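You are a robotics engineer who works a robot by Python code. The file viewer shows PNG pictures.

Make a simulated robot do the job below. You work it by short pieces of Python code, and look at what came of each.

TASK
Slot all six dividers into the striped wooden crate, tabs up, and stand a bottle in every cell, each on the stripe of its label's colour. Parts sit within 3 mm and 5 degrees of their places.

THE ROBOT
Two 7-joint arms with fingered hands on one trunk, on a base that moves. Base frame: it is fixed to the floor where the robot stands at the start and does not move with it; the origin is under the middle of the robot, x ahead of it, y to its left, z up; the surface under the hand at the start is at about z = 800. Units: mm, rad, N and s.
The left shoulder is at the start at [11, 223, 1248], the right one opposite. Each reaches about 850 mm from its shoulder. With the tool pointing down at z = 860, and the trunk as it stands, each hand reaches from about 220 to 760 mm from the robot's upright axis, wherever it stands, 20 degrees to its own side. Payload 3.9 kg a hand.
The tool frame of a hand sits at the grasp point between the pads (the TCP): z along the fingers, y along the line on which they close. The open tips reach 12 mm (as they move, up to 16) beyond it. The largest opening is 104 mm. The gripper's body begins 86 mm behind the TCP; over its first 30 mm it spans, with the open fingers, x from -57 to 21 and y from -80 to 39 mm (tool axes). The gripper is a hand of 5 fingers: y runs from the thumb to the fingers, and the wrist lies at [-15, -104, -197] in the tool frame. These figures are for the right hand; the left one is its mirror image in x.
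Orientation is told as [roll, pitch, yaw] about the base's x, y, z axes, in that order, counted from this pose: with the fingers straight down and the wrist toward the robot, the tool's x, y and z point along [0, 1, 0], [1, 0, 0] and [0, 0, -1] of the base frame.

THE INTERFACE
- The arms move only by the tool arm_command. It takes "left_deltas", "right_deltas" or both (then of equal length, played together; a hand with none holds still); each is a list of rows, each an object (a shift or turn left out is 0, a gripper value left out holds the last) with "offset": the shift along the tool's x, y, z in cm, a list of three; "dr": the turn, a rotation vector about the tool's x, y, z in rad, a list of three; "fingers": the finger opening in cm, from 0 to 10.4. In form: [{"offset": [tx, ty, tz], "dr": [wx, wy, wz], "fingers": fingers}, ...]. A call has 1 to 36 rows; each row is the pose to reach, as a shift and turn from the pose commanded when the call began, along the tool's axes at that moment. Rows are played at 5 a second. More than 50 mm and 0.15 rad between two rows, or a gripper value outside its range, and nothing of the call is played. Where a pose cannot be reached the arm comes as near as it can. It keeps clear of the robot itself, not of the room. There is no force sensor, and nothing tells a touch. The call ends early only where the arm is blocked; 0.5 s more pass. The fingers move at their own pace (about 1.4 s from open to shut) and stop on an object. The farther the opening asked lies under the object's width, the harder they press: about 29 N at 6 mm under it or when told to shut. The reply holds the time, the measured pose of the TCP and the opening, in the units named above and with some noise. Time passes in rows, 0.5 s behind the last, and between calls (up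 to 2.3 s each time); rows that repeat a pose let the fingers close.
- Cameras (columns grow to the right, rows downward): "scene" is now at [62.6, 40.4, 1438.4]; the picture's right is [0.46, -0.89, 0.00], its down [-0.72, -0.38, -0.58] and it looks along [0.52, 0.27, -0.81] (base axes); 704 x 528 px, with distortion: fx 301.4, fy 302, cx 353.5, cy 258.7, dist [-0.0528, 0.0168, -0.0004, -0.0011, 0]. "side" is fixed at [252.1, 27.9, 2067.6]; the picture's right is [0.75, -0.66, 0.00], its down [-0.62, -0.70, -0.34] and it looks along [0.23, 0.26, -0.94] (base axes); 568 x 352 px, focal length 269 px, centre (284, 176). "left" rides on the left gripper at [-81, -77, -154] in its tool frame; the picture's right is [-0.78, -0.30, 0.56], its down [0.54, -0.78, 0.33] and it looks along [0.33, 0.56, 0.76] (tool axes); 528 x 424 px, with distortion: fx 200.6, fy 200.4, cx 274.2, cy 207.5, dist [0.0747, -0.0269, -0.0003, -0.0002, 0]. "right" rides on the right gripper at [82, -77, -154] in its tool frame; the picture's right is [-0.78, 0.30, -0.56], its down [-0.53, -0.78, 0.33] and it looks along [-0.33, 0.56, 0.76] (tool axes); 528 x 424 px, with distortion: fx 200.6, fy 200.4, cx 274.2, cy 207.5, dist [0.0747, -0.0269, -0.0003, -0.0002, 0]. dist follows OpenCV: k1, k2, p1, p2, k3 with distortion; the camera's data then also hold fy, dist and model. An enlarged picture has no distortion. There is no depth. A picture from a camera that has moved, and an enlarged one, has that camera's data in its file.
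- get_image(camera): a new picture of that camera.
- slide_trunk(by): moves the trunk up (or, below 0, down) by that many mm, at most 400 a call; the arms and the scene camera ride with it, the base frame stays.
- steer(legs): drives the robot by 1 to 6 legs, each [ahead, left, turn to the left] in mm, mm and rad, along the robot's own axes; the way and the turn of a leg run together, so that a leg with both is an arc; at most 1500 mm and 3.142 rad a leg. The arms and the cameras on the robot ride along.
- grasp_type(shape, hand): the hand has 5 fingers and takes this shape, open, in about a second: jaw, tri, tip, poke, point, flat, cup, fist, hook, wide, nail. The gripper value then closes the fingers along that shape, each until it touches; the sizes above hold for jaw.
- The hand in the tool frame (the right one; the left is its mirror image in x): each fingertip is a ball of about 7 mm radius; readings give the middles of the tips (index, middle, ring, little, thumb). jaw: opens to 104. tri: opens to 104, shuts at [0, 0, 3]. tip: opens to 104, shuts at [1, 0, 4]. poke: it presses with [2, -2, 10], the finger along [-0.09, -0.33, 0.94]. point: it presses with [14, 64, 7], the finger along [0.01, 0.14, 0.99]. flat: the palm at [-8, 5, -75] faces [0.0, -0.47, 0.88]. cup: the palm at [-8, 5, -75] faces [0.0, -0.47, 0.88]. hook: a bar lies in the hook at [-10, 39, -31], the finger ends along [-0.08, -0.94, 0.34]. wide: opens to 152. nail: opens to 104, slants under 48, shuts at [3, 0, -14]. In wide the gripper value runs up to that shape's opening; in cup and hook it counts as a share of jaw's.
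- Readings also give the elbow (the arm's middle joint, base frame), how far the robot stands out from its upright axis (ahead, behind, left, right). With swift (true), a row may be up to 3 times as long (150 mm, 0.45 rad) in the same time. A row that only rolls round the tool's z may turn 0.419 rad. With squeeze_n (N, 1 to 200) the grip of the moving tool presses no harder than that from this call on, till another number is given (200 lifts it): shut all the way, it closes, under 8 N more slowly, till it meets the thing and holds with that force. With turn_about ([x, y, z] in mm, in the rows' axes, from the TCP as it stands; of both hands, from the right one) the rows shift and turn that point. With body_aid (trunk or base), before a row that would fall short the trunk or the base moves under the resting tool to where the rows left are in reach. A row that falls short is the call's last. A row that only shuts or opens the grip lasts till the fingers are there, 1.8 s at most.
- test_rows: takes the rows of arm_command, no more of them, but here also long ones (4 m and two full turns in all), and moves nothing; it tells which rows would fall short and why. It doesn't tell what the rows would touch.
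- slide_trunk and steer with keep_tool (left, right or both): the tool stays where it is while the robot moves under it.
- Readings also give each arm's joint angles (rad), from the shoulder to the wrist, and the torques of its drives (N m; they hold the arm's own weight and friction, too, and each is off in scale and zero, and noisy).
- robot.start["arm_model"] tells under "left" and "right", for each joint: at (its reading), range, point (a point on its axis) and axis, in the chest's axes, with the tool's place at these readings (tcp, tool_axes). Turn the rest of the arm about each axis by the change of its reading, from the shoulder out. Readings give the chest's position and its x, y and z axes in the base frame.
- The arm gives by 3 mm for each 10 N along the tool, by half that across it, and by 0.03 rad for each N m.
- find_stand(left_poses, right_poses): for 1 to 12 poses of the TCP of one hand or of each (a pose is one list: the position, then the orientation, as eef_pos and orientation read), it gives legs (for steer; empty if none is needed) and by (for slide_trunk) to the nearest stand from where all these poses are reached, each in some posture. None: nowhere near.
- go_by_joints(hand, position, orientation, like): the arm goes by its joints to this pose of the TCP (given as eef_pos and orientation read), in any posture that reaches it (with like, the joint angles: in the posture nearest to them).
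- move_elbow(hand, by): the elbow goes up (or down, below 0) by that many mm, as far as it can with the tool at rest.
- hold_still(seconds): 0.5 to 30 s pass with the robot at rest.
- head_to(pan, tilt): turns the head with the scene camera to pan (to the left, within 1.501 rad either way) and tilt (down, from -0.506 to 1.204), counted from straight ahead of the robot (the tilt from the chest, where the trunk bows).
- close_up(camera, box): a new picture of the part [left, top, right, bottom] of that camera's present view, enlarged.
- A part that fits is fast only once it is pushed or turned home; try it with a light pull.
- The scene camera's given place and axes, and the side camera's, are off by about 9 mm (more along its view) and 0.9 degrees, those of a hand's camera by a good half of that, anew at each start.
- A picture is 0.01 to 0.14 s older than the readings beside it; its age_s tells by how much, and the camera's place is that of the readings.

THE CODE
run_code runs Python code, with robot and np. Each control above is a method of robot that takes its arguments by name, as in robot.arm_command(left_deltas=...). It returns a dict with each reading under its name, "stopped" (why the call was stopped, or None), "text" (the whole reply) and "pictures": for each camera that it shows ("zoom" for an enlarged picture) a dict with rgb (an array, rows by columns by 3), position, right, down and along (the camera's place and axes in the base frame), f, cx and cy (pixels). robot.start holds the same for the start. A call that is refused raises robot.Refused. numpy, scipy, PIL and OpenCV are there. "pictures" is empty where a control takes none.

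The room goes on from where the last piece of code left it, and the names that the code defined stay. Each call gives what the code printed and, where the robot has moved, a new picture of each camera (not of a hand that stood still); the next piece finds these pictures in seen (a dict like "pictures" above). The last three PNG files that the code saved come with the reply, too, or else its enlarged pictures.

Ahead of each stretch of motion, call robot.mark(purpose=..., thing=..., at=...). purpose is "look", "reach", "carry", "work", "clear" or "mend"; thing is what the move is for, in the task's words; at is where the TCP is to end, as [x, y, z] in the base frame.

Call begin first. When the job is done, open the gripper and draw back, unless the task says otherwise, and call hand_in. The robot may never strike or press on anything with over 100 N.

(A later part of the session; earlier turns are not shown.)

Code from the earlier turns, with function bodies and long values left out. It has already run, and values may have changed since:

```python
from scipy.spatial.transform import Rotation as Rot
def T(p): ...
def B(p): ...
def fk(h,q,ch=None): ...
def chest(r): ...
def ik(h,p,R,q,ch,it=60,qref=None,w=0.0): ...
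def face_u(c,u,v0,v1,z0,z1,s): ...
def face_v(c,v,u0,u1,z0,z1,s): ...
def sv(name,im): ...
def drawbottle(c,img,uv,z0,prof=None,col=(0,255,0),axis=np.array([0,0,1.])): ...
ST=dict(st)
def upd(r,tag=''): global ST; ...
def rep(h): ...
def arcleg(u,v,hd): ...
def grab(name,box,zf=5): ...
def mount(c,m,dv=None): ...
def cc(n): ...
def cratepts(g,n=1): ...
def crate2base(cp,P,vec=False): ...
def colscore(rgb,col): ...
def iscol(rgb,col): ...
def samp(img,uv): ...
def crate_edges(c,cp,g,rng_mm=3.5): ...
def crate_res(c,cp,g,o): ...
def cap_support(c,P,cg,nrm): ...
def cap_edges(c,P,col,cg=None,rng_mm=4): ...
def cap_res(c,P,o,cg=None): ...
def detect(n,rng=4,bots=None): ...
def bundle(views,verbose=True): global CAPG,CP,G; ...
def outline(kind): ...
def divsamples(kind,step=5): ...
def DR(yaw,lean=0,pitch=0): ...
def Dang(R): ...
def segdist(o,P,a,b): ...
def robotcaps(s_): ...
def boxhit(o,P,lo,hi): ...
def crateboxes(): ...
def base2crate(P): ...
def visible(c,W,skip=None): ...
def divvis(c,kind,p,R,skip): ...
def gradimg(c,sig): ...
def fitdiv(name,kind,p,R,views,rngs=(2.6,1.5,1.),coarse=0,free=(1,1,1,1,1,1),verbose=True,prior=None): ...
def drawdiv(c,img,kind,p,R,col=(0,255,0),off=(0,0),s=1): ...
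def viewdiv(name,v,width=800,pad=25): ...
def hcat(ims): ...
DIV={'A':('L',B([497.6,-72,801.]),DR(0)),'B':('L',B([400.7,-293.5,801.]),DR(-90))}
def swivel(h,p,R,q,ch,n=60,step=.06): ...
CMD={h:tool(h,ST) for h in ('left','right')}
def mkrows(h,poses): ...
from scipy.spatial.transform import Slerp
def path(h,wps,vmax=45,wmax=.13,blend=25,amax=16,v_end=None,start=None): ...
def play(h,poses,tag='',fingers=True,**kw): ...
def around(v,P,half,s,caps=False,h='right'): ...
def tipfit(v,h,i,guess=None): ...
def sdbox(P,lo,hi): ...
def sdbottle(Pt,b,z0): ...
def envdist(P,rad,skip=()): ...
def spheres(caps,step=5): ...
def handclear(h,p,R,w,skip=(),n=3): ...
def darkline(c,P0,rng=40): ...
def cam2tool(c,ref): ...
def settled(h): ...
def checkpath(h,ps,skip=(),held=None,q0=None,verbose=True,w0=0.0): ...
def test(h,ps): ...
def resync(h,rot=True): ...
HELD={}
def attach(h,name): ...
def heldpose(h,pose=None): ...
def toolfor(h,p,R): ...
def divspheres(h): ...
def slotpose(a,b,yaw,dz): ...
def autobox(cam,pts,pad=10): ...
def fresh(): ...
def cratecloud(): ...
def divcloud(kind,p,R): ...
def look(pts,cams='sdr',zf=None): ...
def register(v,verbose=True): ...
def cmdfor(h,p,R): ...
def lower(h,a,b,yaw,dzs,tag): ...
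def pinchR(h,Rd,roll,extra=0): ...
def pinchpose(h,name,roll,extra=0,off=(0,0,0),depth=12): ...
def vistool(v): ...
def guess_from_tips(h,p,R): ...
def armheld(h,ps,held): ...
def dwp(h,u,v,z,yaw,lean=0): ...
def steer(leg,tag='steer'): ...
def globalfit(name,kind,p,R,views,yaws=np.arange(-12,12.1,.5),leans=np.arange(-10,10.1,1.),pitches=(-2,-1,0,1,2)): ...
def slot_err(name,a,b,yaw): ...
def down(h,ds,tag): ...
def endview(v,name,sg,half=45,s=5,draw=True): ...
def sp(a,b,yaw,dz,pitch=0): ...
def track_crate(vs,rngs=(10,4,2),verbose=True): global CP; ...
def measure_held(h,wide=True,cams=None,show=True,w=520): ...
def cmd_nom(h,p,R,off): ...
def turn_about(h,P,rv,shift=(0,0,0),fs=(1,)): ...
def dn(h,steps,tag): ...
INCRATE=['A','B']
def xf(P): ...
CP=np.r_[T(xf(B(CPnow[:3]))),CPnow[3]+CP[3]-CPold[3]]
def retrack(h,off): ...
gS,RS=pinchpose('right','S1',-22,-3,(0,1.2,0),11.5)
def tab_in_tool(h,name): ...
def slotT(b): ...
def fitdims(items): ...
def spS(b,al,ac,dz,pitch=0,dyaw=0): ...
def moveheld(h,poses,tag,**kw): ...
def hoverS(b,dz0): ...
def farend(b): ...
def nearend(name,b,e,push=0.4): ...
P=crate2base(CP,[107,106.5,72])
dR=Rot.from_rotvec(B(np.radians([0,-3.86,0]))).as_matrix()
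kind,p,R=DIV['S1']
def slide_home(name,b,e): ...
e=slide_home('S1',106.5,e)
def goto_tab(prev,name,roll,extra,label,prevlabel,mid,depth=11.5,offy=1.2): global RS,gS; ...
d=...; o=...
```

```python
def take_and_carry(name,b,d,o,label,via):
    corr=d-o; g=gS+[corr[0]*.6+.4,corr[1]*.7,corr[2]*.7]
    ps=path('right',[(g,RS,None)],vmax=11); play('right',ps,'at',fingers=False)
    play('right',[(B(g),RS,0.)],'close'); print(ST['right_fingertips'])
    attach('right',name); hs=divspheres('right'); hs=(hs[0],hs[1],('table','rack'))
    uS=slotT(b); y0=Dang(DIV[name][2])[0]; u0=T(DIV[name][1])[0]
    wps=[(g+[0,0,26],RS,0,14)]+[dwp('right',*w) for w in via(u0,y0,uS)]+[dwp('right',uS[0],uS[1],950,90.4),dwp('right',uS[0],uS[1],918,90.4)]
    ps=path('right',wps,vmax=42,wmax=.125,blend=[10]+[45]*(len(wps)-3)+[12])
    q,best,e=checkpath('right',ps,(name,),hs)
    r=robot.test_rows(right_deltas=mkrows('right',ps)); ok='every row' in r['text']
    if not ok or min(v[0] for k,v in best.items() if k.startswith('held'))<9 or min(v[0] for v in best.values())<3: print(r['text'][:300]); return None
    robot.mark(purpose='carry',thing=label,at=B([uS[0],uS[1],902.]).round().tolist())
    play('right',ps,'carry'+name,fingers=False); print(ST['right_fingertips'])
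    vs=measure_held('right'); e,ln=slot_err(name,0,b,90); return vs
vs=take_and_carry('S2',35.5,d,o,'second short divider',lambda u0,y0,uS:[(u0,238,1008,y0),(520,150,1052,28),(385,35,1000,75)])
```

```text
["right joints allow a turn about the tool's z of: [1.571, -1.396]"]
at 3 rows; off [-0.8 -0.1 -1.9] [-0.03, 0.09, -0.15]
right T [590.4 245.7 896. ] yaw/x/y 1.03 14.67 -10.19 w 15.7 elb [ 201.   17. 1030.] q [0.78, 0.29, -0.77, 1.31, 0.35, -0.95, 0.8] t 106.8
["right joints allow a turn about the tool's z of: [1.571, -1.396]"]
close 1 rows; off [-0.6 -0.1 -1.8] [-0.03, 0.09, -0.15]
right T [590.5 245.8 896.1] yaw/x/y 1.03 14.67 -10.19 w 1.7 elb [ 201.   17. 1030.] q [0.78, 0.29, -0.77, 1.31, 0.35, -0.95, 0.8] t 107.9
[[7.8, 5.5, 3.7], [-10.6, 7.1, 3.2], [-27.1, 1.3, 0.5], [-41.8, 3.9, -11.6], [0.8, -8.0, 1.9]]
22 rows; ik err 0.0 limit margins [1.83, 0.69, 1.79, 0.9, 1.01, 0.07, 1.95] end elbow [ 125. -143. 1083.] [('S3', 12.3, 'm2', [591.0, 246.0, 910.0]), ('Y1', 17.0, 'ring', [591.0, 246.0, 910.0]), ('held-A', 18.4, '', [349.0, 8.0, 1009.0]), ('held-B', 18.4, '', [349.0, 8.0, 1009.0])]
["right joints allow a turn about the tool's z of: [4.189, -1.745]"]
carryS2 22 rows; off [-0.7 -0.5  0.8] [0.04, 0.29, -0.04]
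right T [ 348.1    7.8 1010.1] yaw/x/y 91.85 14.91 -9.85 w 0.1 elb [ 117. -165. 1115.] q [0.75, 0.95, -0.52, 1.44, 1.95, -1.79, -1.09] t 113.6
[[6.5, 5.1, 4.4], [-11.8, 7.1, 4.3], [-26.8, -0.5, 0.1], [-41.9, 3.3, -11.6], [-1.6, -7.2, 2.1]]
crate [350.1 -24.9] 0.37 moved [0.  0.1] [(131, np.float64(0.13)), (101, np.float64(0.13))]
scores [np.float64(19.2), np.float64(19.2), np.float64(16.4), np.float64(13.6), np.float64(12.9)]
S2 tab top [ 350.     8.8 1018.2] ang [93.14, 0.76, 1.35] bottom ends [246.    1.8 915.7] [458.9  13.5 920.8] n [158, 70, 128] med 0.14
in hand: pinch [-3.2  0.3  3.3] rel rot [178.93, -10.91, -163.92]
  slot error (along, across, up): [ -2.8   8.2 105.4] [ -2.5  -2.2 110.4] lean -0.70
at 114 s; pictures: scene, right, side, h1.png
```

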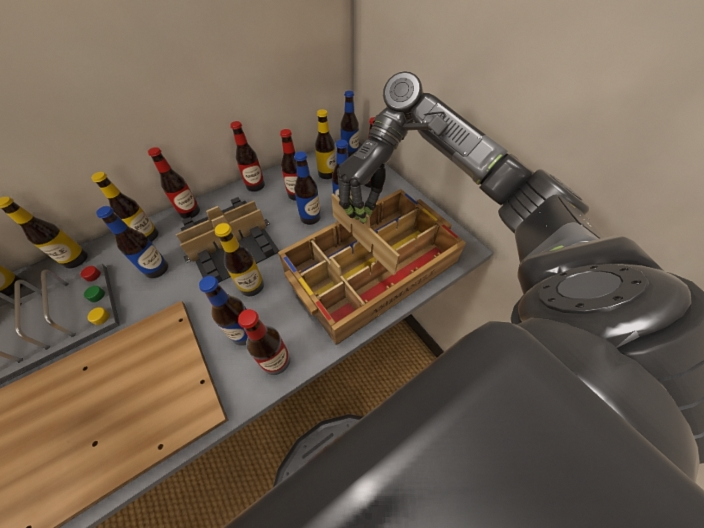

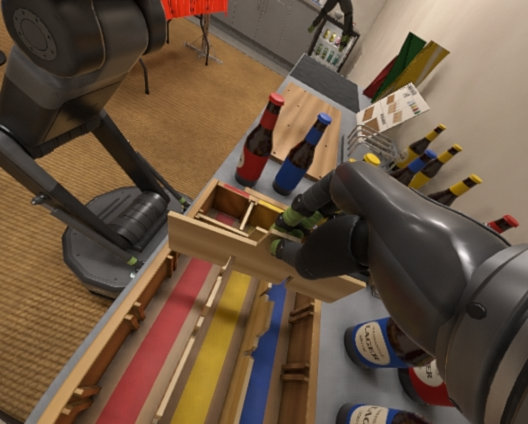

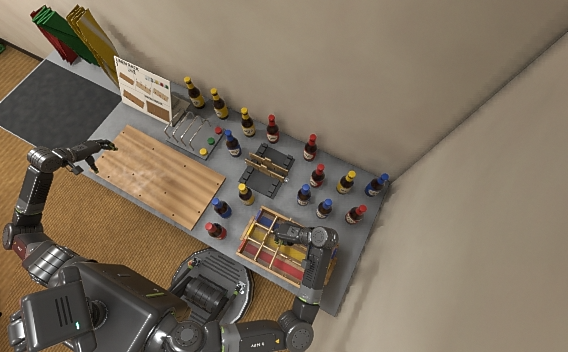

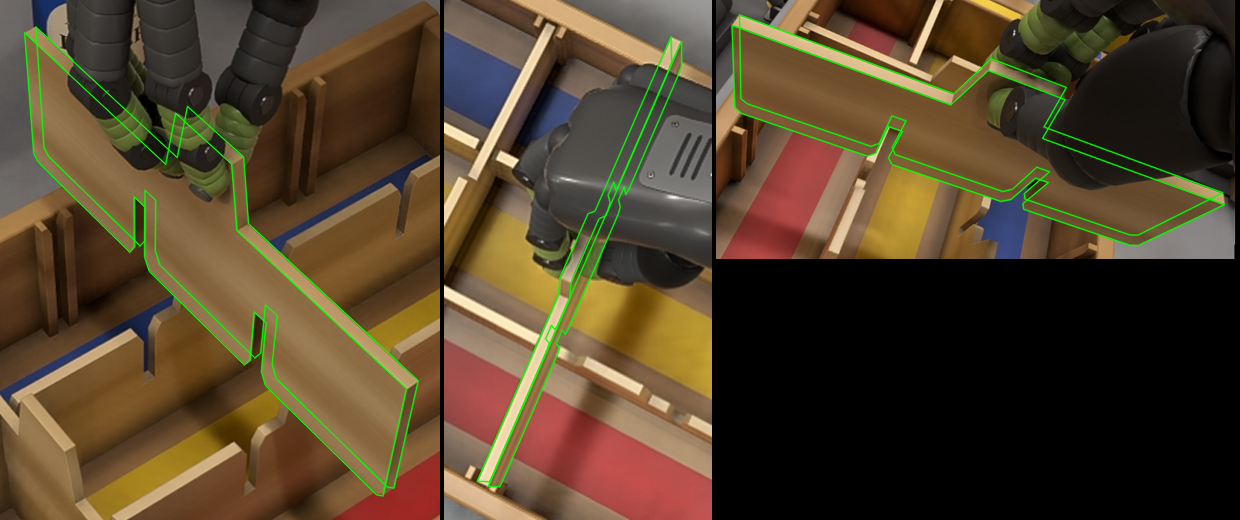

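```python
def relang(): return np.degrees(Rot.from_matrix(HELD['right'][2]).as_rotvec())
def insertS(name,b,dz0=100):
    global vs,e
    pt,Rt=toolfor('right',*slotpose(0,b,90,0)); print('seat clearance',[handclear('right',B(pt),Rt,w,(name,),2) for w in (0,15)])
    R1=HELD['right'][2].copy(); hoverS(b,dz0)
    vs=measure_held('right',show=False); e,ln=slot_err(name,0,b,90); ch_=np.degrees(np.linalg.norm(Rot.from_matrix(R1.T@HELD['right'][2]).as_rotvec())); print('in-hand change %.2f'%ch_)
    sv('h1',viewdiv(name,vs[0],450))
    if abs(e[1,1])>3.2 or ch_>1.6 or e[1,2]<74.5: return 'hover'
    return insertS2(name,b)
def insertS2(name,b):
    global vs,e
    farend(b); vs=measure_held('right',False,show=False); e,ln=slot_err(name,0,b,90); sv('h1',viewdiv(name,vs[0],450))
    if e[1,2]>66.5 or e[0,2]<74.3 or abs(e[0,1])>4 or e[0,0]>0.3: return 'farend'
    return insertS3(name,b)
def insertS3(name,b):
    global vs,e
    nearend(name,b,e); vs=measure_held('right',False,show=False); e,ln=slot_err(name,0,b,90); sv('h1',viewdiv(name,vs[0],450))
    if e[:,2].max()>68: return 'nearend'
    e=slide_home(name,b,e); return 'done' if np.abs(e[:,2]).max()<1.6 else 'slide'
print(insertS('S2',35.5))
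```

```text
seat clearance [[(11.1, 'A', 'r3'), (21.4, 'B', 't3')], [(11.9, 'A', 'r3'), (19.3, 'B', 't3')]]
["right joints allow a turn about the tool's z of: [4.363, -1.745]"]
hover 8 rows; off [ 0.4 -0.7 -0.2] [-0.15, -0.01, -0.02]
right T [353.    9.6 986.2] yaw/x/y 89.19 19.98 -10.31 w 0.1 elb [ 127. -153. 1104.] q [0.75, 0.9, -0.55, 1.34, 1.93, -1.8, -1.08] t 115.6
crate [350.1 -24.9] 0.37 moved [0. 0.] [(130, np.float64(0.13)), (104, np.float64(0.14))]
scores [np.float64(19.4), np.float64(19.3), np.float64(19.2), np.float64(19.1), np.float64(18.6)]
S2 tab top [355.4  10.7 994. ] ang [90.13, -0.28, -3.5] bottom ends [242.8  10.9 900.7] [455.7  11.4 887.7] n [155, 57, 128] med 0.16
in hand: pinch [-2.9  0.5  3.5] rel rot [179.0, -10.37, -163.71]
  slot error (along, across, up): [ 0.4 -0.9 90.4] [ 0.8 -0.1 77.3] lean 0.30
in-hand change 0.59
["right joints allow a turn about the tool's z of: [4.363, -1.571]"]
farend 6 rows; off [-0.2  0.5 -0.1] [-0.36, -0.13, -0.26]
right T [354.7  10.9 973.4] yaw/x/y 89.00 20.35 -9.78 w 0.1 elb [ 128. -150. 1100.] q [0.74, 0.88, -0.56, 1.32, 1.9, -1.79, -1.09] t 117.1
crate [350.1 -24.9] 0.37 moved [ 0.  -0.1] [(125, np.float64(0.14)), (111, np.float64(0.16))]
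scores [np.float64(19.5), np.float64(19.5), np.float64(19.5), np.float64(19.4), np.float64(19.0)]
S2 tab top [358.2  11.6 981. ] ang [90.47, 0.31, -4.8] bottom ends [243.6  10.2 890.2] [456.2  11.9 872.4] n [154, 55, 126] med 0.16
in hand: pinch [-3.9  0.2  3.3] rel rot [178.71, -10.58, -164.67]
  slot error (along, across, up): [-0.4 -0.3 79.9] [ 0.3 -0.6 62. ] lean -0.31
["right joints allow a turn about the tool's z of: [4.014, -1.745]"]
nearend 5 rows; off [2.6 1.1 4. ] [0.11, -0.0, -0.28]
right T [350.6  11.3 968.6] yaw/x/y 89.20 15.68 -10.36 w 0.1 elb [ 111. -157. 1102.] q [0.67, 0.93, -0.52, 1.4, 1.91, -1.72, -1.14] t 118.6
crate [350.  -24.9] 0.37 moved [-0.1  0. ] [(126, np.float64(0.13)), (100, np.float64(0.13))]
scores [np.float64(19.3), np.float64(19.3), np.float64(19.1), np.float64(13.7), np.float64(13.5)]
S2 tab top [354.2  10.4 975.3] ang [89.03, -1.05, -4.57] bottom ends [240.   14.  884.1] [452.5  10.7 867.2] n [148, 55, 130] med 0.16
in hand: pinch [-4.  -1.4  4.2] rel rot [179.88, -9.3, -168.91]
  slot error (along, across, up): [ 3.2 -4.1 73.8] [ 3.9  0.5 56.8] lean 1.16
nearend
at 119 s; pictures: scene, right, side, h1.png
```

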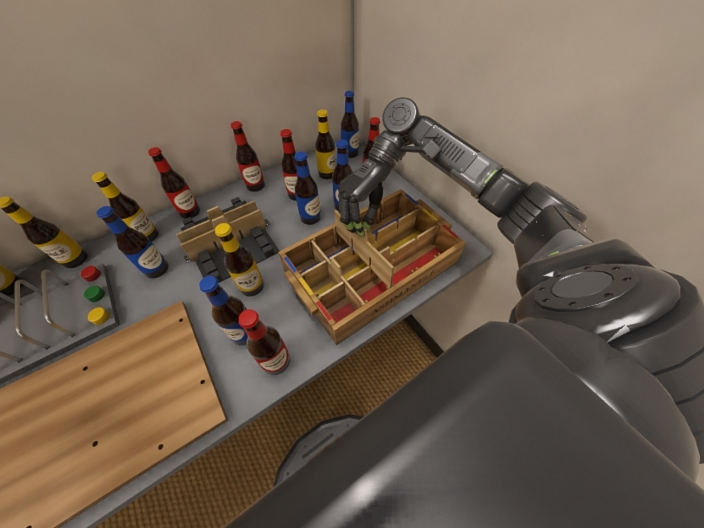

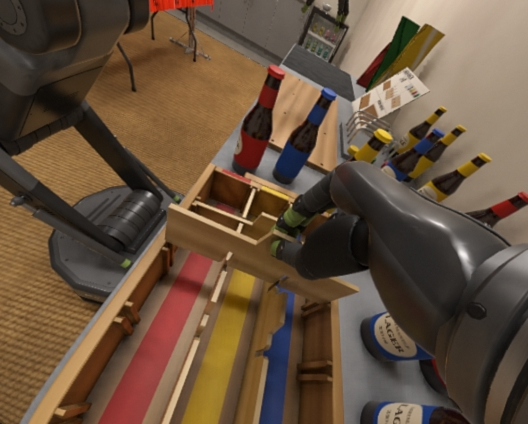

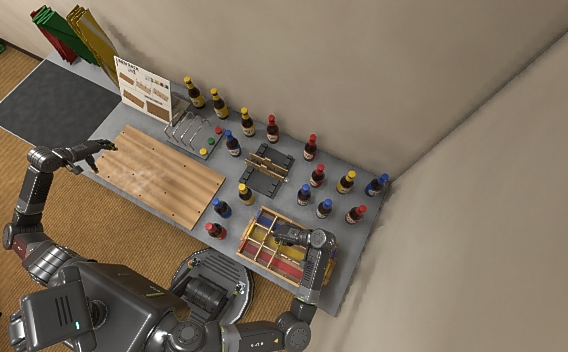

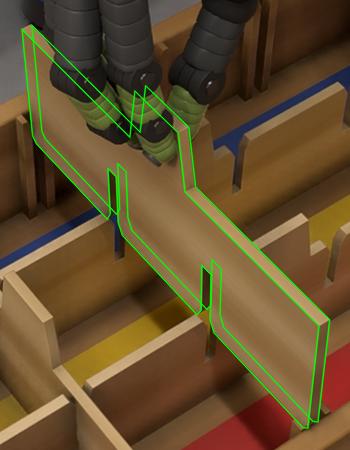

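```python
robot.mark(purpose='mend',thing='second short divider',at=B([350,11,902.]).round().tolist())
P=crate2base(CP,[107,35.5,72]); p,R=CMD['right']; ps=[]
for f in (.3,.7,1.):
    dR=Rot.from_rotvec(B(np.radians([0,3.6,0]))*f).as_matrix(); ps.append((P+dR@(p-P)+B([0,-.8*f,1.0*f]),dR@R,None))
play('right',ps,'back',fingers=False); print(ST['right_fingertips'])
vs=measure_held('right',False,show=False); e,ln=slot_err('S2',0,35.5,90); sv('h1',hcat([viewdiv('S2',vs[0],450),viewdiv('S2',vs[2],600)]))
```

```text
["right joints allow a turn about the tool's z of: [4.363, -1.745]"]
back 3 rows; off [-0.2 -1.4 -0.3] [-0.23, 0.04, -0.17]
right T [353.1   8.  972. ] yaw/x/y 89.19 19.32 -9.96 w 0.1 elb [ 124. -153. 1101.] q [0.73, 0.9, -0.55, 1.33, 1.91, -1.78, -1.11] t 119.6
[[4.7, 5.1, 4.0], [-8.5, 7.2, 3.1], [-28.5, 0.2, 0.0], [-41.9, 3.3, -11.6], [-1.1, -8.0, 1.6]]
crate [350.  -24.9] 0.37 moved [-0.  0.] [(127, np.float64(0.14)), (106, np.float64(0.17))]
scores [np.float64(20.3), np.float64(20.3), np.float64(20.2), np.float64(20.0), np.float64(19.9)]
S2 tab top [356.6   8.5 979.2] ang [90.82, -1.09, -4.98] bottom ends [241.6   8.6 888.8] [454.1  12.  870.3] n [153, 54, 124] med 0.16
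in hand: pinch [-3.8  0.1  3.8] rel rot [178.07, -9.47, -166.0]
  slot error (along, across, up): [ 1.5  1.3 78.5] [ 2.4 -0.7 60. ] lean 1.05
at 120 s; pictures: scene, right, side, h1.png
```

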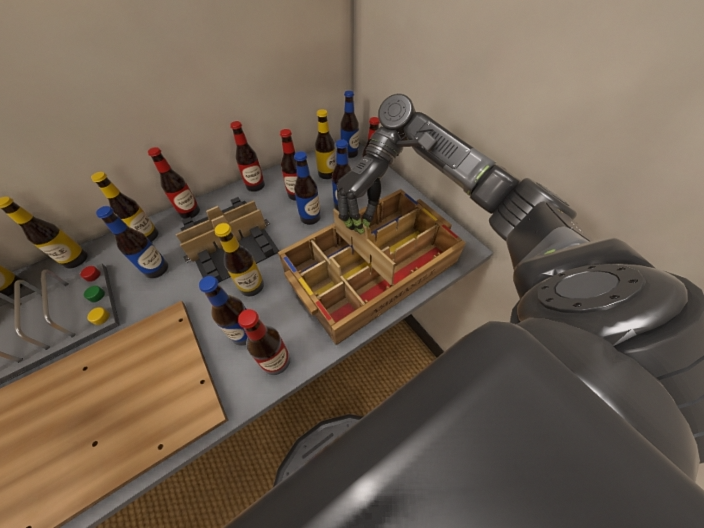

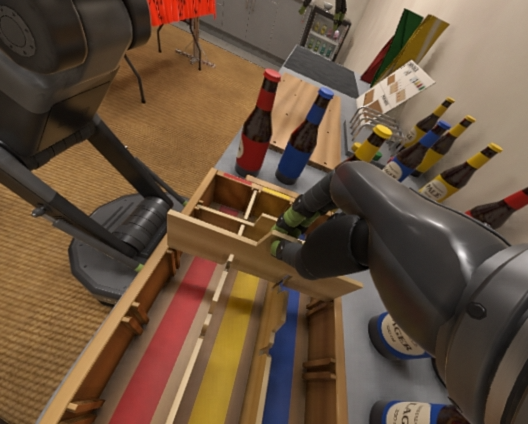

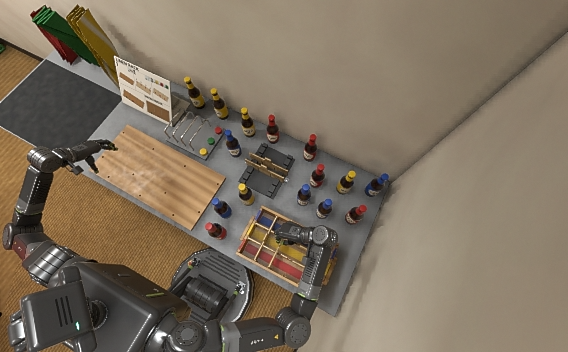

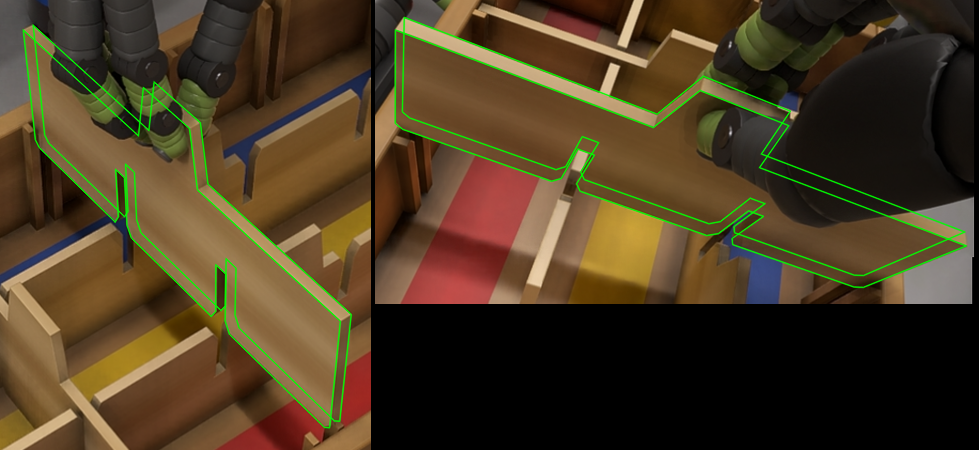

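```python
moveheld('right',[spS(35.5,al,0,dz,pi) for al,dz,pi in ((0.5,69.3,-4.9),(-.9,69,-4.6),(-1.1,68,-4.0))],'approach')
vs=measure_held('right',False,show=False); e,ln=slot_err('S2',0,35.5,90); sv('h1',hcat([viewdiv('S2',vs[0],450),viewdiv('S2',vs[2],600)]))
```

```text
["right joints allow a turn about the tool's z of: [4.189, -1.745]"]
approach 3 rows; off [ 1.  -1.4  1.1] [0.09, 0.07, -0.05]
right T [355.8  10.1 972.3] yaw/x/y 88.60 18.34 -9.18 w 0.1 elb [ 124. -155. 1103.] q [0.72, 0.9, -0.55, 1.35, 1.89, -1.76, -1.1] t 120.5
crate [350.  -24.9] 0.37 moved [-0. -0.] [(126, np.float64(0.13)), (109, np.float64(0.14))]
scores [np.float64(18.7), np.float64(18.7), np.float64(15.1), np.float64(15.1), np.float64(13.8)]
S2 tab top [358.8  11.  978.7] ang [90.42, -0.06, -5.3] bottom ends [243.4  10.3 889. ] [455.8  11.9 869.3] n [151, 51, 125] med 0.19
in hand: pinch [-3.6  0.2  4.8] rel rot [178.23, -9.69, -167.25]
  slot error (along, across, up): [-0.3 -0.4 78.6] [ 0.6 -0.6 58.9] lean 0.05
at 121 s; pictures: scene, side, h1.png
```

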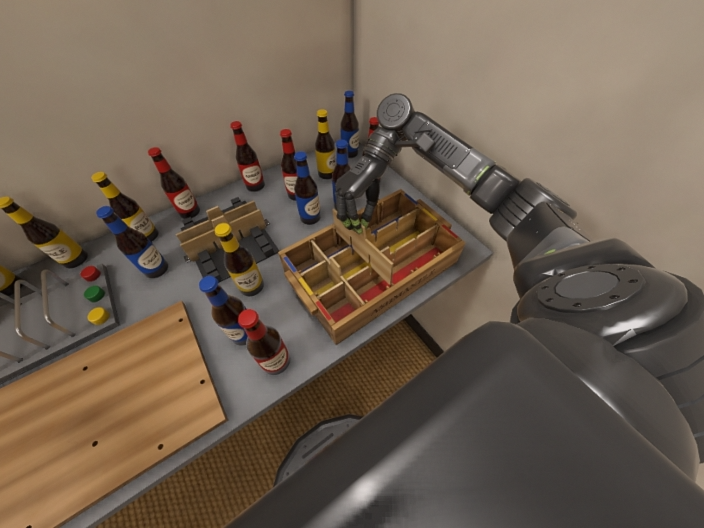

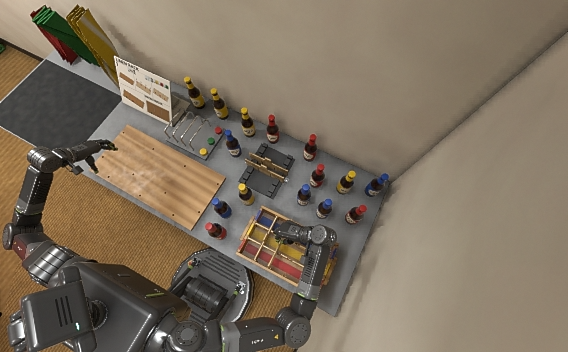

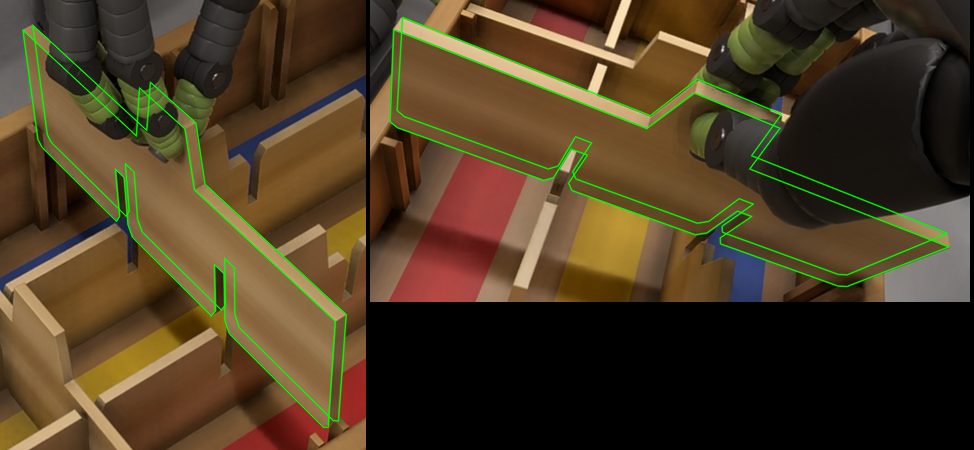

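```python
def swing(name,b,e,ang,push=0.,bias=0.):
    P=crate2base(CP,[107,b,72]); dy=-np.degrees((e[0,1]-bias)/213.); pr=turn_about('right',P,(0,0,dy))[0] if abs(e[0,1]-bias)>.6 else (*CMD['right'],None)
    n=max(2,int(np.ceil(abs(ang)/1.1))); ps=[]
    for f in np.arange(1,n+1)/n:
        dR=Rot.from_rotvec(Rot.from_euler('z',CP[3]).apply(B(np.radians([0,-ang,0])))*f).as_matrix(); ps.append((P+dR@(pr[0]-P)+B([push*f,0,0]),dR@pr[1],None))
    play('right',ps,'swing',fingers=False)
def insertS3(name,b):
    global vs,e
    for it in range(3):
        if e[0,2]<75.6 and abs(e[0,1])<1.3: break
        swing(name,b,e,max(0.15,np.degrees((e[0,2]-74.6)/213)),bias=.3)
        vs=measure_held('right',False,show=False); e,ln=slot_err(name,0,b,90)
        if e[0,2]<71.5: break
    sv('h1',viewdiv(name,vs[0],450))
    if e[0,2]>71.5 and (abs(e[0,1])>1.6 or e[0,0]>0.3): return 'nearend not lined up'
    swing(name,b,e,np.degrees((e[0,2]-e[1,2])/213),push=.2,bias=e[0,1] if e[0,2]<71.5 else .2)
    vs=measure_held('right',False,show=False); e,ln=slot_err(name,0,b,90); sv('h1',viewdiv(name,vs[0],450))
    if e[:,2].max()>68: return 'nearend'
    e=slide_home(name,b,e); return 'done' if np.abs(e[:,2]).max()<1.6 else 'slide'
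robot.mark(purpose='carry',thing='second short divider',at=B([350,11,902.]).round().tolist())
print(insertS3('S2',35.5))
```

```text
["right joints allow a turn about the tool's z of: [4.014, -1.745]"]
swing 2 rows; off [ 0.1 -1.2 -0.5] [-0.18, -0.14, -0.32]
right T [353.2   9.9 968.8] yaw/x/y 88.44 17.05 -8.93 w 0.1 elb [ 116. -156. 1097.] q [0.7, 0.91, -0.54, 1.38, 1.89, -1.74, -1.11] t 121.4
crate [350.  -24.8] 0.37 moved [0.1 0.1] [(127, np.float64(0.12)), (105, np.float64(0.13))]
scores [np.float64(18.4), np.float64(18.3), np.float64(17.7), np.float64(17.7), np.float64(17.0)]
S2 tab top [356.3  10.3 976. ] ang [90.33, -0.3, -3.74] bottom ends [243.4  10.1 883.2] [456.2  11.4 869.3] n [152, 57, 126] med 0.17
in hand: pinch [-3.6 -0.1  3.9] rel rot [178.08, -9.19, -167.0]
  slot error (along, across, up): [-0.2 -0.1 72.8] [ 0.2 -0.1 58.9] lean 0.30
["right joints allow a turn about the tool's z of: [3.84, -1.92]"]
swing 4 rows; off [ 0.1 -0.2 -0.6] [-0.25, 0.14, -0.23]
right T [348.   11.  961.7] yaw/x/y 88.55 13.59 -8.96 w 0.1 elb [ 102. -165. 1100.] q [0.64, 0.94, -0.51, 1.45, 1.88, -1.68, -1.14] t 122.6
crate [350.  -24.8] 0.37 moved [-0.  0.] [(126, np.float64(0.14)), (101, np.float64(0.14))]
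scores [np.float64(19.3), np.float64(19.3), np.float64(18.7), np.float64(18.6), np.float64(14.9)]
S2 tab top [350.7  11.9 969.8] ang [90.36, 0.37, -0.17] bottom ends [243.7  10.6 870.2] [457.   12.  869.5] n [145, 72, 122] med 0.14
in hand: pinch [-3.5  0.5  3.2] rel rot [178.31, -9.74, -166.85]
  slot error (along, across, up): [-0.6 -0.6 59.8] [-0.6 -0.6 59.2] lean -0.37
["right joints allow a turn about the tool's z of: [3.84, -1.92]"]
slide 6 rows; off [ 1.  -0.8  0.4] [-0.24, 0.26, -0.21]
right T [348.7  10.4 929.2] yaw/x/y 88.57 13.70 -8.97 w 0.1 elb [ 102. -156. 1090.] q [0.6, 0.92, -0.52, 1.4, 1.85, -1.65, -1.21] t 124.2
crate [350.1 -24.9] 0.37 moved [ 0.  -0.1] [(117, np.float64(0.13)), (108, np.float64(0.15))]
scores [np.float64(15.1), np.float64(14.5), np.float64(13.9), np.float64(12.9), np.float64(12.4)]
S2 tab top [350.2  11.1 936. ] ang [90.24, 0.12, -0.36] bottom ends [242.9  10.4 836.7] [456.2  11.3 835.3] n [112, 59, 106] med 0.11
in hand: pinch [-2.6 -0.   4.8] rel rot [178.39, -9.47, -166.91]
  slot error (along, across, up): [ 0.3 -0.5 26.3] [ 0.3  0.  25. ] lean -0.11
["right joints allow a turn about the tool's z of: [3.84, -1.92]"]
seat 5 rows; off [-0.4 -1.6  0.5] [-0.25, 0.14, -0.23]
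right T [347.3   9.5 902.1] yaw/x/y 88.55 13.59 -8.96 w 0.1 elb [  97. -153. 1076.] q [0.57, 0.9, -0.53, 1.36, 1.83, -1.62, -1.27] t 125.4
crate [350.1 -24.9] 0.37 moved [ 0. -0.] [(118, np.float64(0.13)), (108, np.float64(0.16))]
scores [np.float64(13.5), np.float64(13.5), np.float64(13.4), np.float64(12.7), np.float64(12.3)]
S2 tab top [349.1  10.5 909.6] ang [90.23, -0.15, -0.01] bottom ends [242.4  10.4 809.6] [455.7  11.2 809.5] n [91, 59, 96] med 0.13
in hand: pinch [-2.8  0.5  4.1] rel rot [178.31, -9.21, -166.69]
  slot error (along, across, up): [ 0.8 -0.5 -0.8] [ 0.8  0.  -0.8] lean 0.15
done
at 125 s; pictures: scene, right, side, h1.png
```

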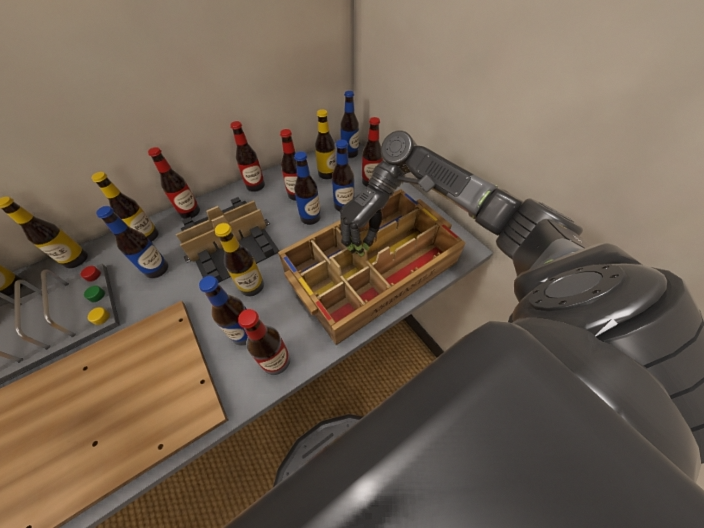

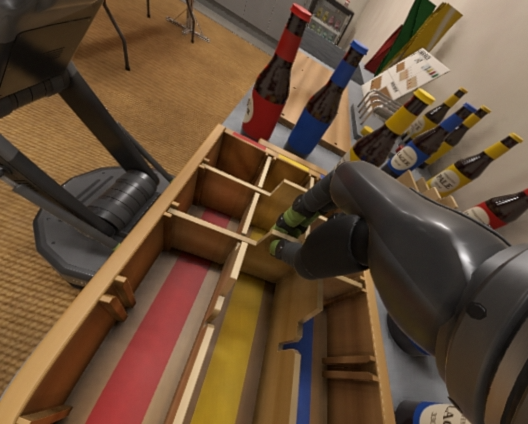

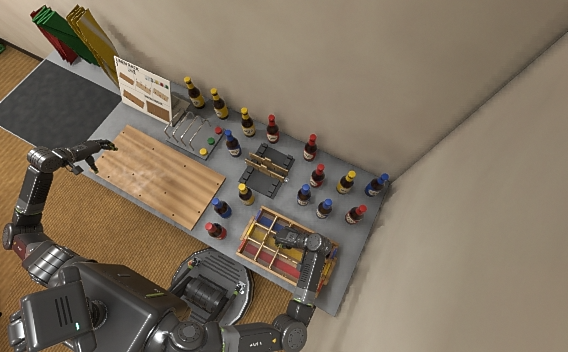

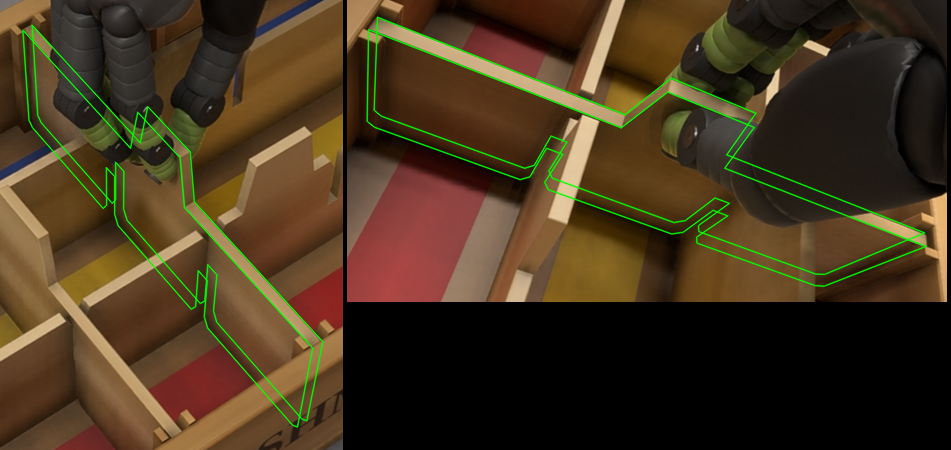

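```python
rel_=Rot.from_euler('ZXY',np.radians([178.8,-9.8,0])).as_matrix()
def seatclear(roll,b,dx=0):
    Rl=rel_@Rot.from_euler('y',np.radians(180-roll)).as_matrix(); p,R=slotpose(0,b,90,-.7); Rt=R@Rl.T; pt=p+R@[dx,0,88]-Rt@np.array([-2.5,.4,3.])
    return [handclear('right',pt,Rt,w,('S3','S4'),1)[0] for w in (0,12)],T(pt+Rt@[-15,-104,-197]).round()
for roll in (-15,0,6,12,18):
    print(roll,seatclear(roll,-35.5),seatclear(roll,-35.5,2)[0])
    for extra in (0,3):
        pt,Rt=pinchpose('right','S3',roll,extra,(0,1.5,0),11)
        q,e=ik('right',B(pt),Rt,np.array([.9,.2,-.8,1.2,.35,-1,.8]),chest(ST)); Pj=fk('right',q,chest(ST))[2]; P2,r2,_=spheres([(Pj[3],Pj[5],44)])
        print('   ',extra,handclear('right',B(pt),Rt,14,('S3',),2),'arm-Y1 %.0f'%envdist(P2,r2)['Y1'][0],'ik %.0f'%e,q[3].round(2))
```

```text
-15 ([(-4.8, 'A', 'r2'), (-5.4, 'A', 'r2')], array([ 408., -197., 1068.])) [(-2.8, 'A', 'r2'), (-3.5, 'A', 'r2')]
    0 [(0.2, 'S4', 'm2'), (29.0, 'Y1', 'wrist')] arm-Y1 39 ik 0 1.01
    3 [(-1.1, 'S4', 'm2'), (37.4, 'Y1', 'wrist')] arm-Y1 47 ik 0 0.96
0 ([(1.3, 'A', 'r2'), (1.0, 'A', 'r3')], array([ 361., -197., 1077.])) [(2.9, 'A', 'r2'), (1.2, 'A', 'l3')]
    0 [(1.0, 'S4', 'm2'), (15.4, 'Y1', 'wrist')] arm-Y1 25 ik 0 0.96
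    3 [(-0.3, 'S4', 'm2'), (24.3, 'Y1', 'wrist')] arm-Y1 32 ik 0 0.9
6 ([(4.0, 'A', 'r3'), (2.1, 'A', 'r3')], array([ 343., -198., 1077.])) [(5.7, 'A', 'r3'), (4.1, 'A', 'r3')]
    0 [(1.3, 'S4', 'm2'), (13.9, 'Y1', 'wrist')] arm-Y1 23 ik 0 0.92
    3 [(-0.0, 'S4', 'm2'), (22.7, 'Y1', 'wrist')] arm-Y1 30 ik 0 0.86
12 ([(5.9, 'A', 'r3'), (3.7, 'A', 'r3')], array([ 324., -198., 1075.])) [(7.6, 'A', 'r3'), (5.5, 'A', 'r3')]
    0 [(1.6, 'S4', 'm2'), (13.6, 'Y1', 'wrist')] arm-Y1 21 ik 0 0.87
    3 [(0.2, 'S4', 'm2'), (22.6, 'Y1', 'wrist')] arm-Y1 28 ik 0 0.8
18 ([(7.7, 'A', 'r3'), (4.8, 'A', 'r3')], array([ 306., -198., 1071.])) [(7.3, 'B', 'i2'), (6.6, 'A', 'r3')]
    0 [(1.8, 'S4', 'm2'), (15.1, 'Y1', 'wrist')] arm-Y1 20 ik 0 0.81
    3 [(0.4, 'S4', 'm2'), (24.4, 'Y1', 'wrist')] arm-Y1 27 ik 0 0.73
at 125 s; pictures: none, as the robot has not moved
```

```python
if goto_tab('S2','S3',14,0,'third short divider','second short divider',[540,150,1010],depth=11.5,offy=1.5):
    d,o=tab_in_tool('right','S3')
```

```text
16 rows; ik err 0.0 limit margins [1.74, 0.44, 1.6, 0.85, 1.0, 0.35, 1.76] end elbow [ 259.   97. 1095.] [('S3', 8.7, 'i3', [631.0, 247.0, 921.0]), ('S4', 19.4, 'i3', [631.0, 247.0, 921.0]), ('B', 19.9, 't3', [348.0, 11.0, 917.0]), ('A', 26.9, 'r3', [348.0, 11.0, 917.0])]
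[(1.2, 'S4', 'm2'), (13.3, 'Y1', 'wrist'), (54.0, 'rack', 't3')]
["right joints allow a turn about the tool's z of: [3.84, -1.92]"]
release 1 rows; off [-0.5 -1.3 -0.2] [-0.24, 0.26, -0.21]
right T [347.2   9.8 902.4] yaw/x/y 88.57 13.70 -8.97 w 3.5 elb [  97. -153. 1076.] q [0.57, 0.89, -0.53, 1.36, 1.83, -1.62, -1.27] t 126.1
["right joints allow a turn about the tool's z of: [0.698, -1.047]"]
toS3 16 rows; off [-2.4 -2.9 -2. ] [-0.1, -0.04, -0.06]
right T [628.9 243.7 919.1] yaw/x/y 1.12 -14.29 -6.45 w 16.0 elb [ 257.   92. 1092.] q [1.04, 0.06, -0.96, 0.95, 0.16, -1.19, 0.66] t 130.5
seen shift [ 0.4 -0.6 -0.1] hand by camera - command [-1.6 -2.  -1.7]
at 131 s; pictures: scene, right, side, h1.png
```

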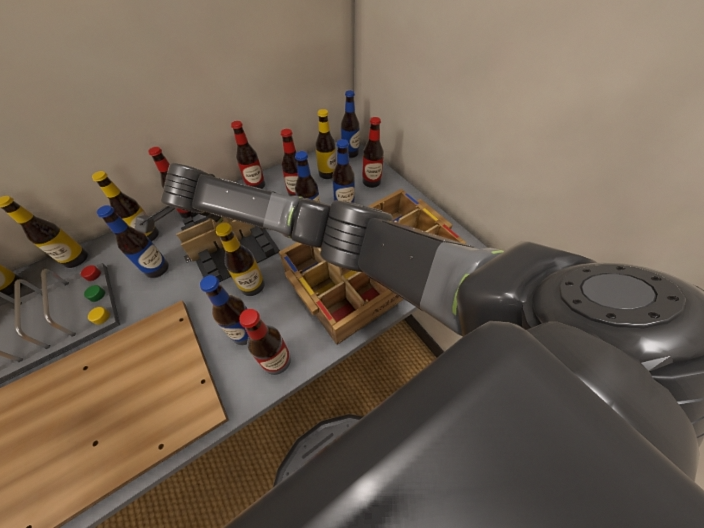

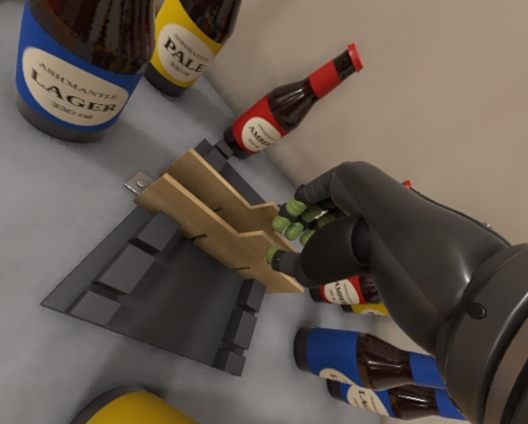

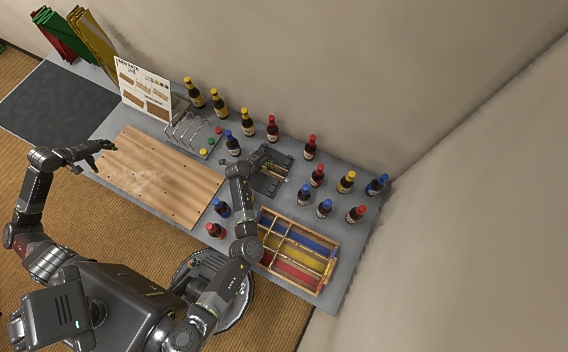

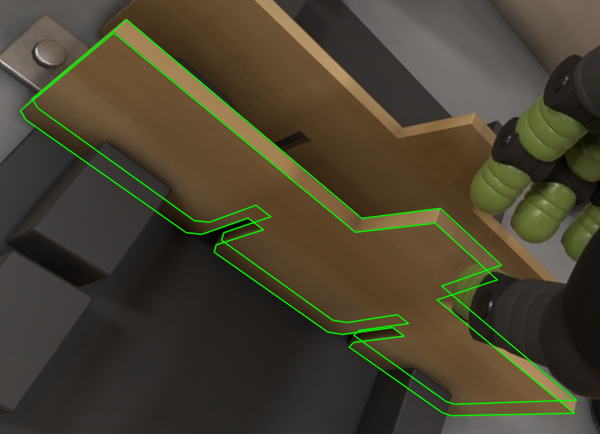

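```python
import inspect
vs=look(np.vstack([cratecloud()]),'sd'); track_crate(vs)
for v in vs: register(v,False)
old=DIV['S2']
p2,R2=fitdiv('S2',*DIV['S2'],vs,coarse=[1,1,3,0,0,0],verbose=True)
slot_err('S2',0,35.5,90)
sv('h1',hcat([viewdiv('S2',v,600) for v in vs]))
```

```text
crate [350.  -24.9] 0.37 moved [-0.1 -0. ] [(92, np.float64(0.15)), (140, np.float64(0.12))]
S2 tab top [348.8  10.9 912.4] ang [90.27, 0.11, -2.02] bottom ends [238.7  10.2 816.2] [451.8  11.2 808.7] n [0, 93] med 0.14
  slot error (along, across, up): [ 4.4 -0.3  5.9] [ 4.6  0.1 -1.7] lean -0.10
at 131 s; pictures: h1.png
```

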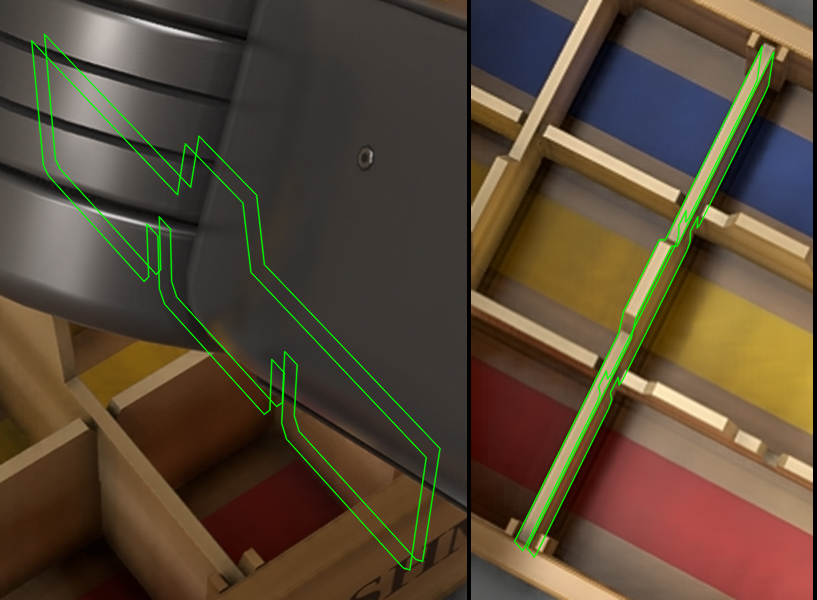

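```python
DIV['S2']=old
print(d,o,T(CMD['right'][0]),gS)
vs=take_and_carry('S3',-35.5,d,o,'third short divider',lambda u0,y0,uS:[(u0,238,1008,y0),(530,130,1052,30),(385,-35,1000,75)])
```

```text
[ 0.4 -0.6 -0.1] [-1.6 -2.  -1.7] [631.3 246.6 921.1] [631.3 246.6 895.1]
["right joints allow a turn about the tool's z of: [0.698, -1.047]"]
at 3 rows; off [ 0.2 -1.9 -1.1] [-0.04, 0.08, 0.06]
right T [633.1 245.7 895.2] yaw/x/y 1.28 -14.24 -6.33 w 16.0 elb [ 256.  103. 1087.] q [1.03, 0.03, -0.96, 0.86, 0.14, -1.11, 0.68] t 131.7
["right joints allow a turn about the tool's z of: [0.698, -1.047]"]
close 1 rows; off [ 1.1 -0.3 -0.8] [-0.2, -0.21, -0.18]
right T [634.  247.3 895.5] yaw/x/y 0.95 -14.40 -6.63 w 0.3 elb [ 256.  103. 1087.] q [1.03, 0.03, -0.96, 0.86, 0.13, -1.11, 0.68] t 133.6
[[6.8, 8.3, 2.8], [-11.0, 8.7, 3.4], [-28.2, 2.2, 0.0], [-42.8, 3.3, -12.2], [0.9, -7.1, 2.6]]
22 rows; ik err 0.0 limit margins [1.42, 0.43, 1.61, 0.66, 0.98, 0.41, 1.51] end elbow [  29. -196. 1109.] [('S4', 12.2, 'm2', [633.0, 248.0, 909.0]), ('held-A', 18.0, '', [347.0, -59.0, 1009.0]), ('held-B', 18.2, '', [347.0, -59.0, 1009.0]), ('Y1', 26.7, 'wrist', [633.0, 248.0, 909.0])]
["right joints allow a turn about the tool's z of: [2.793, -2.094]"]
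carryS3 22 rows; off [-2.2 -1.  -0.6] [-0.09, 0.06, -0.15]
right T [ 345.1  -60.4 1008.1] yaw/x/y 91.85 -14.35 -6.33 w 0.4 elb [  26. -201. 1120.] q [0.27, 1.14, -0.05, 1.67, 1.9, -1.52, -1.5] t 138.5
[[6.3, 7.7, 3.1], [-11.5, 7.6, 4.3], [-28.2, 2.2, 0.0], [-42.8, 3.3, -12.2], [0.9, -7.1, 2.6]]
crate [350.  -24.8] 0.38 moved [0.  0.1] [(114, np.float64(0.13)), (102, np.float64(0.12))]
scores [np.float64(18.0), np.float64(15.3), np.float64(15.2), np.float64(11.8), np.float64(11.0)]
S3 tab top [ 348.8  -56.3 1018.4] ang [88.54, 2.32, 1.86] bottom ends [245.4 -57.8 915.1] [458.5 -63.  922. ] n [158, 69, 125] med 0.15
in hand: pinch [-3.7  3.1  3. ] rel rot [-177.34, -9.39, 167.8]
  slot error (along, across, up): [ -1.8  -3.2 104.7] [ -1.6   3.3 111.6] lean -2.38
at 139 s; pictures: scene, right, side, h1.png
```

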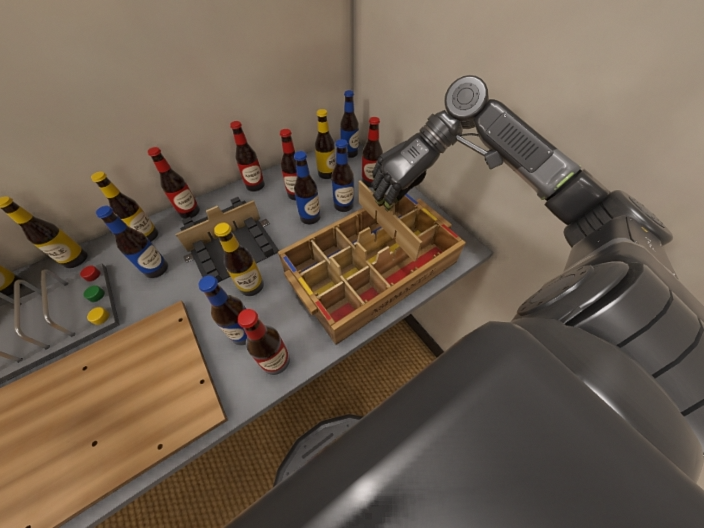

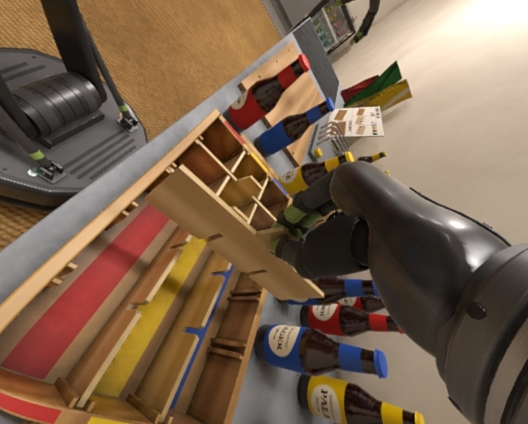

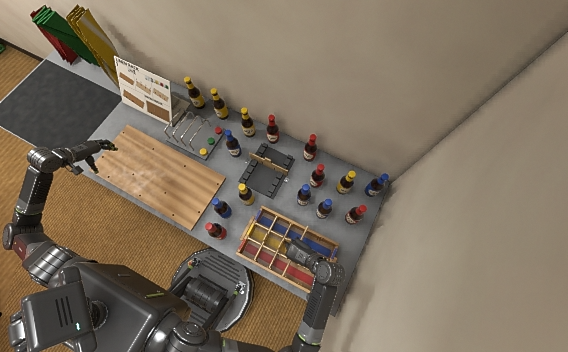

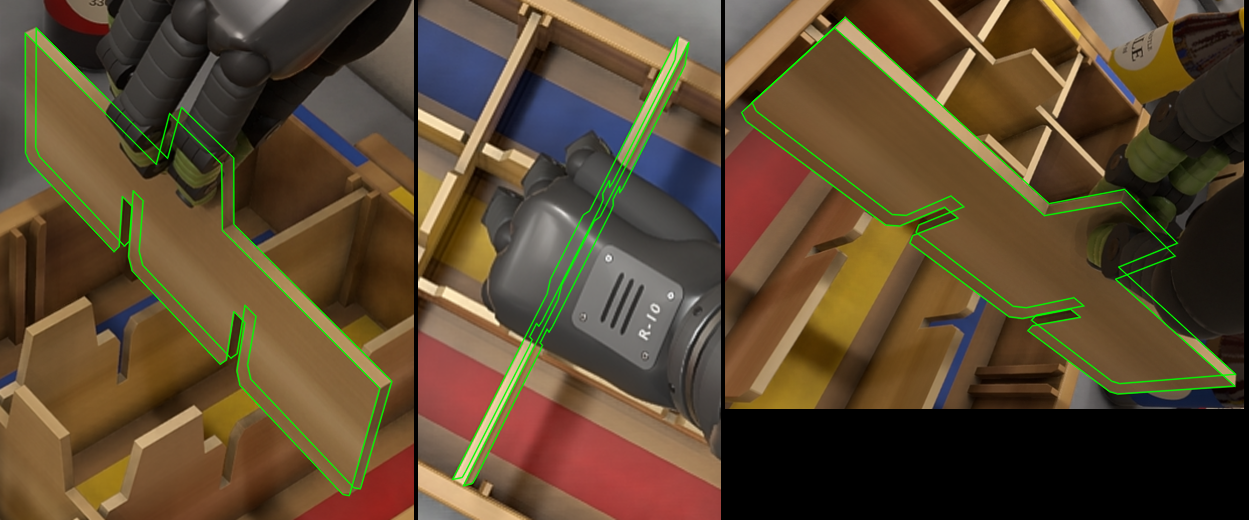

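```python
old=DIV['S2']
fitdiv('S2',*DIV['S2'],vs,coarse=[1,1,3,0,0,0],verbose=True); e2,_=slot_err('S2',0,35.5,90)
sv('h2',hcat([viewdiv('S2',v,450) for v in vs]))
if np.abs(e2[:,2]).max()<2:
    print(insertS('S3',-35.5))
else: DIV['S2']=old
```

```text
S2 tab top [348.9  11.  909.8] ang [90.24, 0.15, 0.16] bottom ends [242.5  10.3 809.5] [455.8  11.2 810.1] n [130, 95, 12] med 0.11
  slot error (along, across, up): [ 0.6 -0.3 -0.8] [ 0.6  0.2 -0.2] lean -0.15
seat clearance [[(8.0, 'A', 'r3'), (10.3, 'B', 'i2')], [(5.4, 'A', 'r3'), (9.0, 'B', 'i2')]]
["right joints allow a turn about the tool's z of: [4.014, -1.92]"]
hover 9 rows; off [-2.4 -0.9 -1.4] [-0.24, 0.02, -0.31]
right T [350.2 -64.  984.3] yaw/x/y 92.88 -8.66 -8.87 w 0.1 elb [  46. -190. 1109.] q [0.39, 1.07, -0.17, 1.52, 1.89, -1.63, -1.54] t 141.4
crate [350.  -24.9] 0.36 moved [ 0. -0.] [(111, np.float64(0.13)), (102, np.float64(0.12))]
scores [np.float64(18.8), np.float64(18.8), np.float64(18.7), np.float64(16.2), np.float64(14.9)]
S3 tab top [354.1 -63.3 994.7] ang [88.18, -4.14, -5.33] bottom ends [238.9 -53.1 905.3] [451.2 -58.4 885.6] n [156, 58, 133] med 0.15
in hand: pinch [-2.7  1.2  2.1] rel rot [-174.72, -5.44, 166.84]
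  slot error (along, across, up): [ 4.7 -7.9 95. ] [ 5.7 -1.3 75.2] lean 4.32
in-hand change 4.90
hover
at 141 s; pictures: scene, right, side, h2.png, h1.png
```

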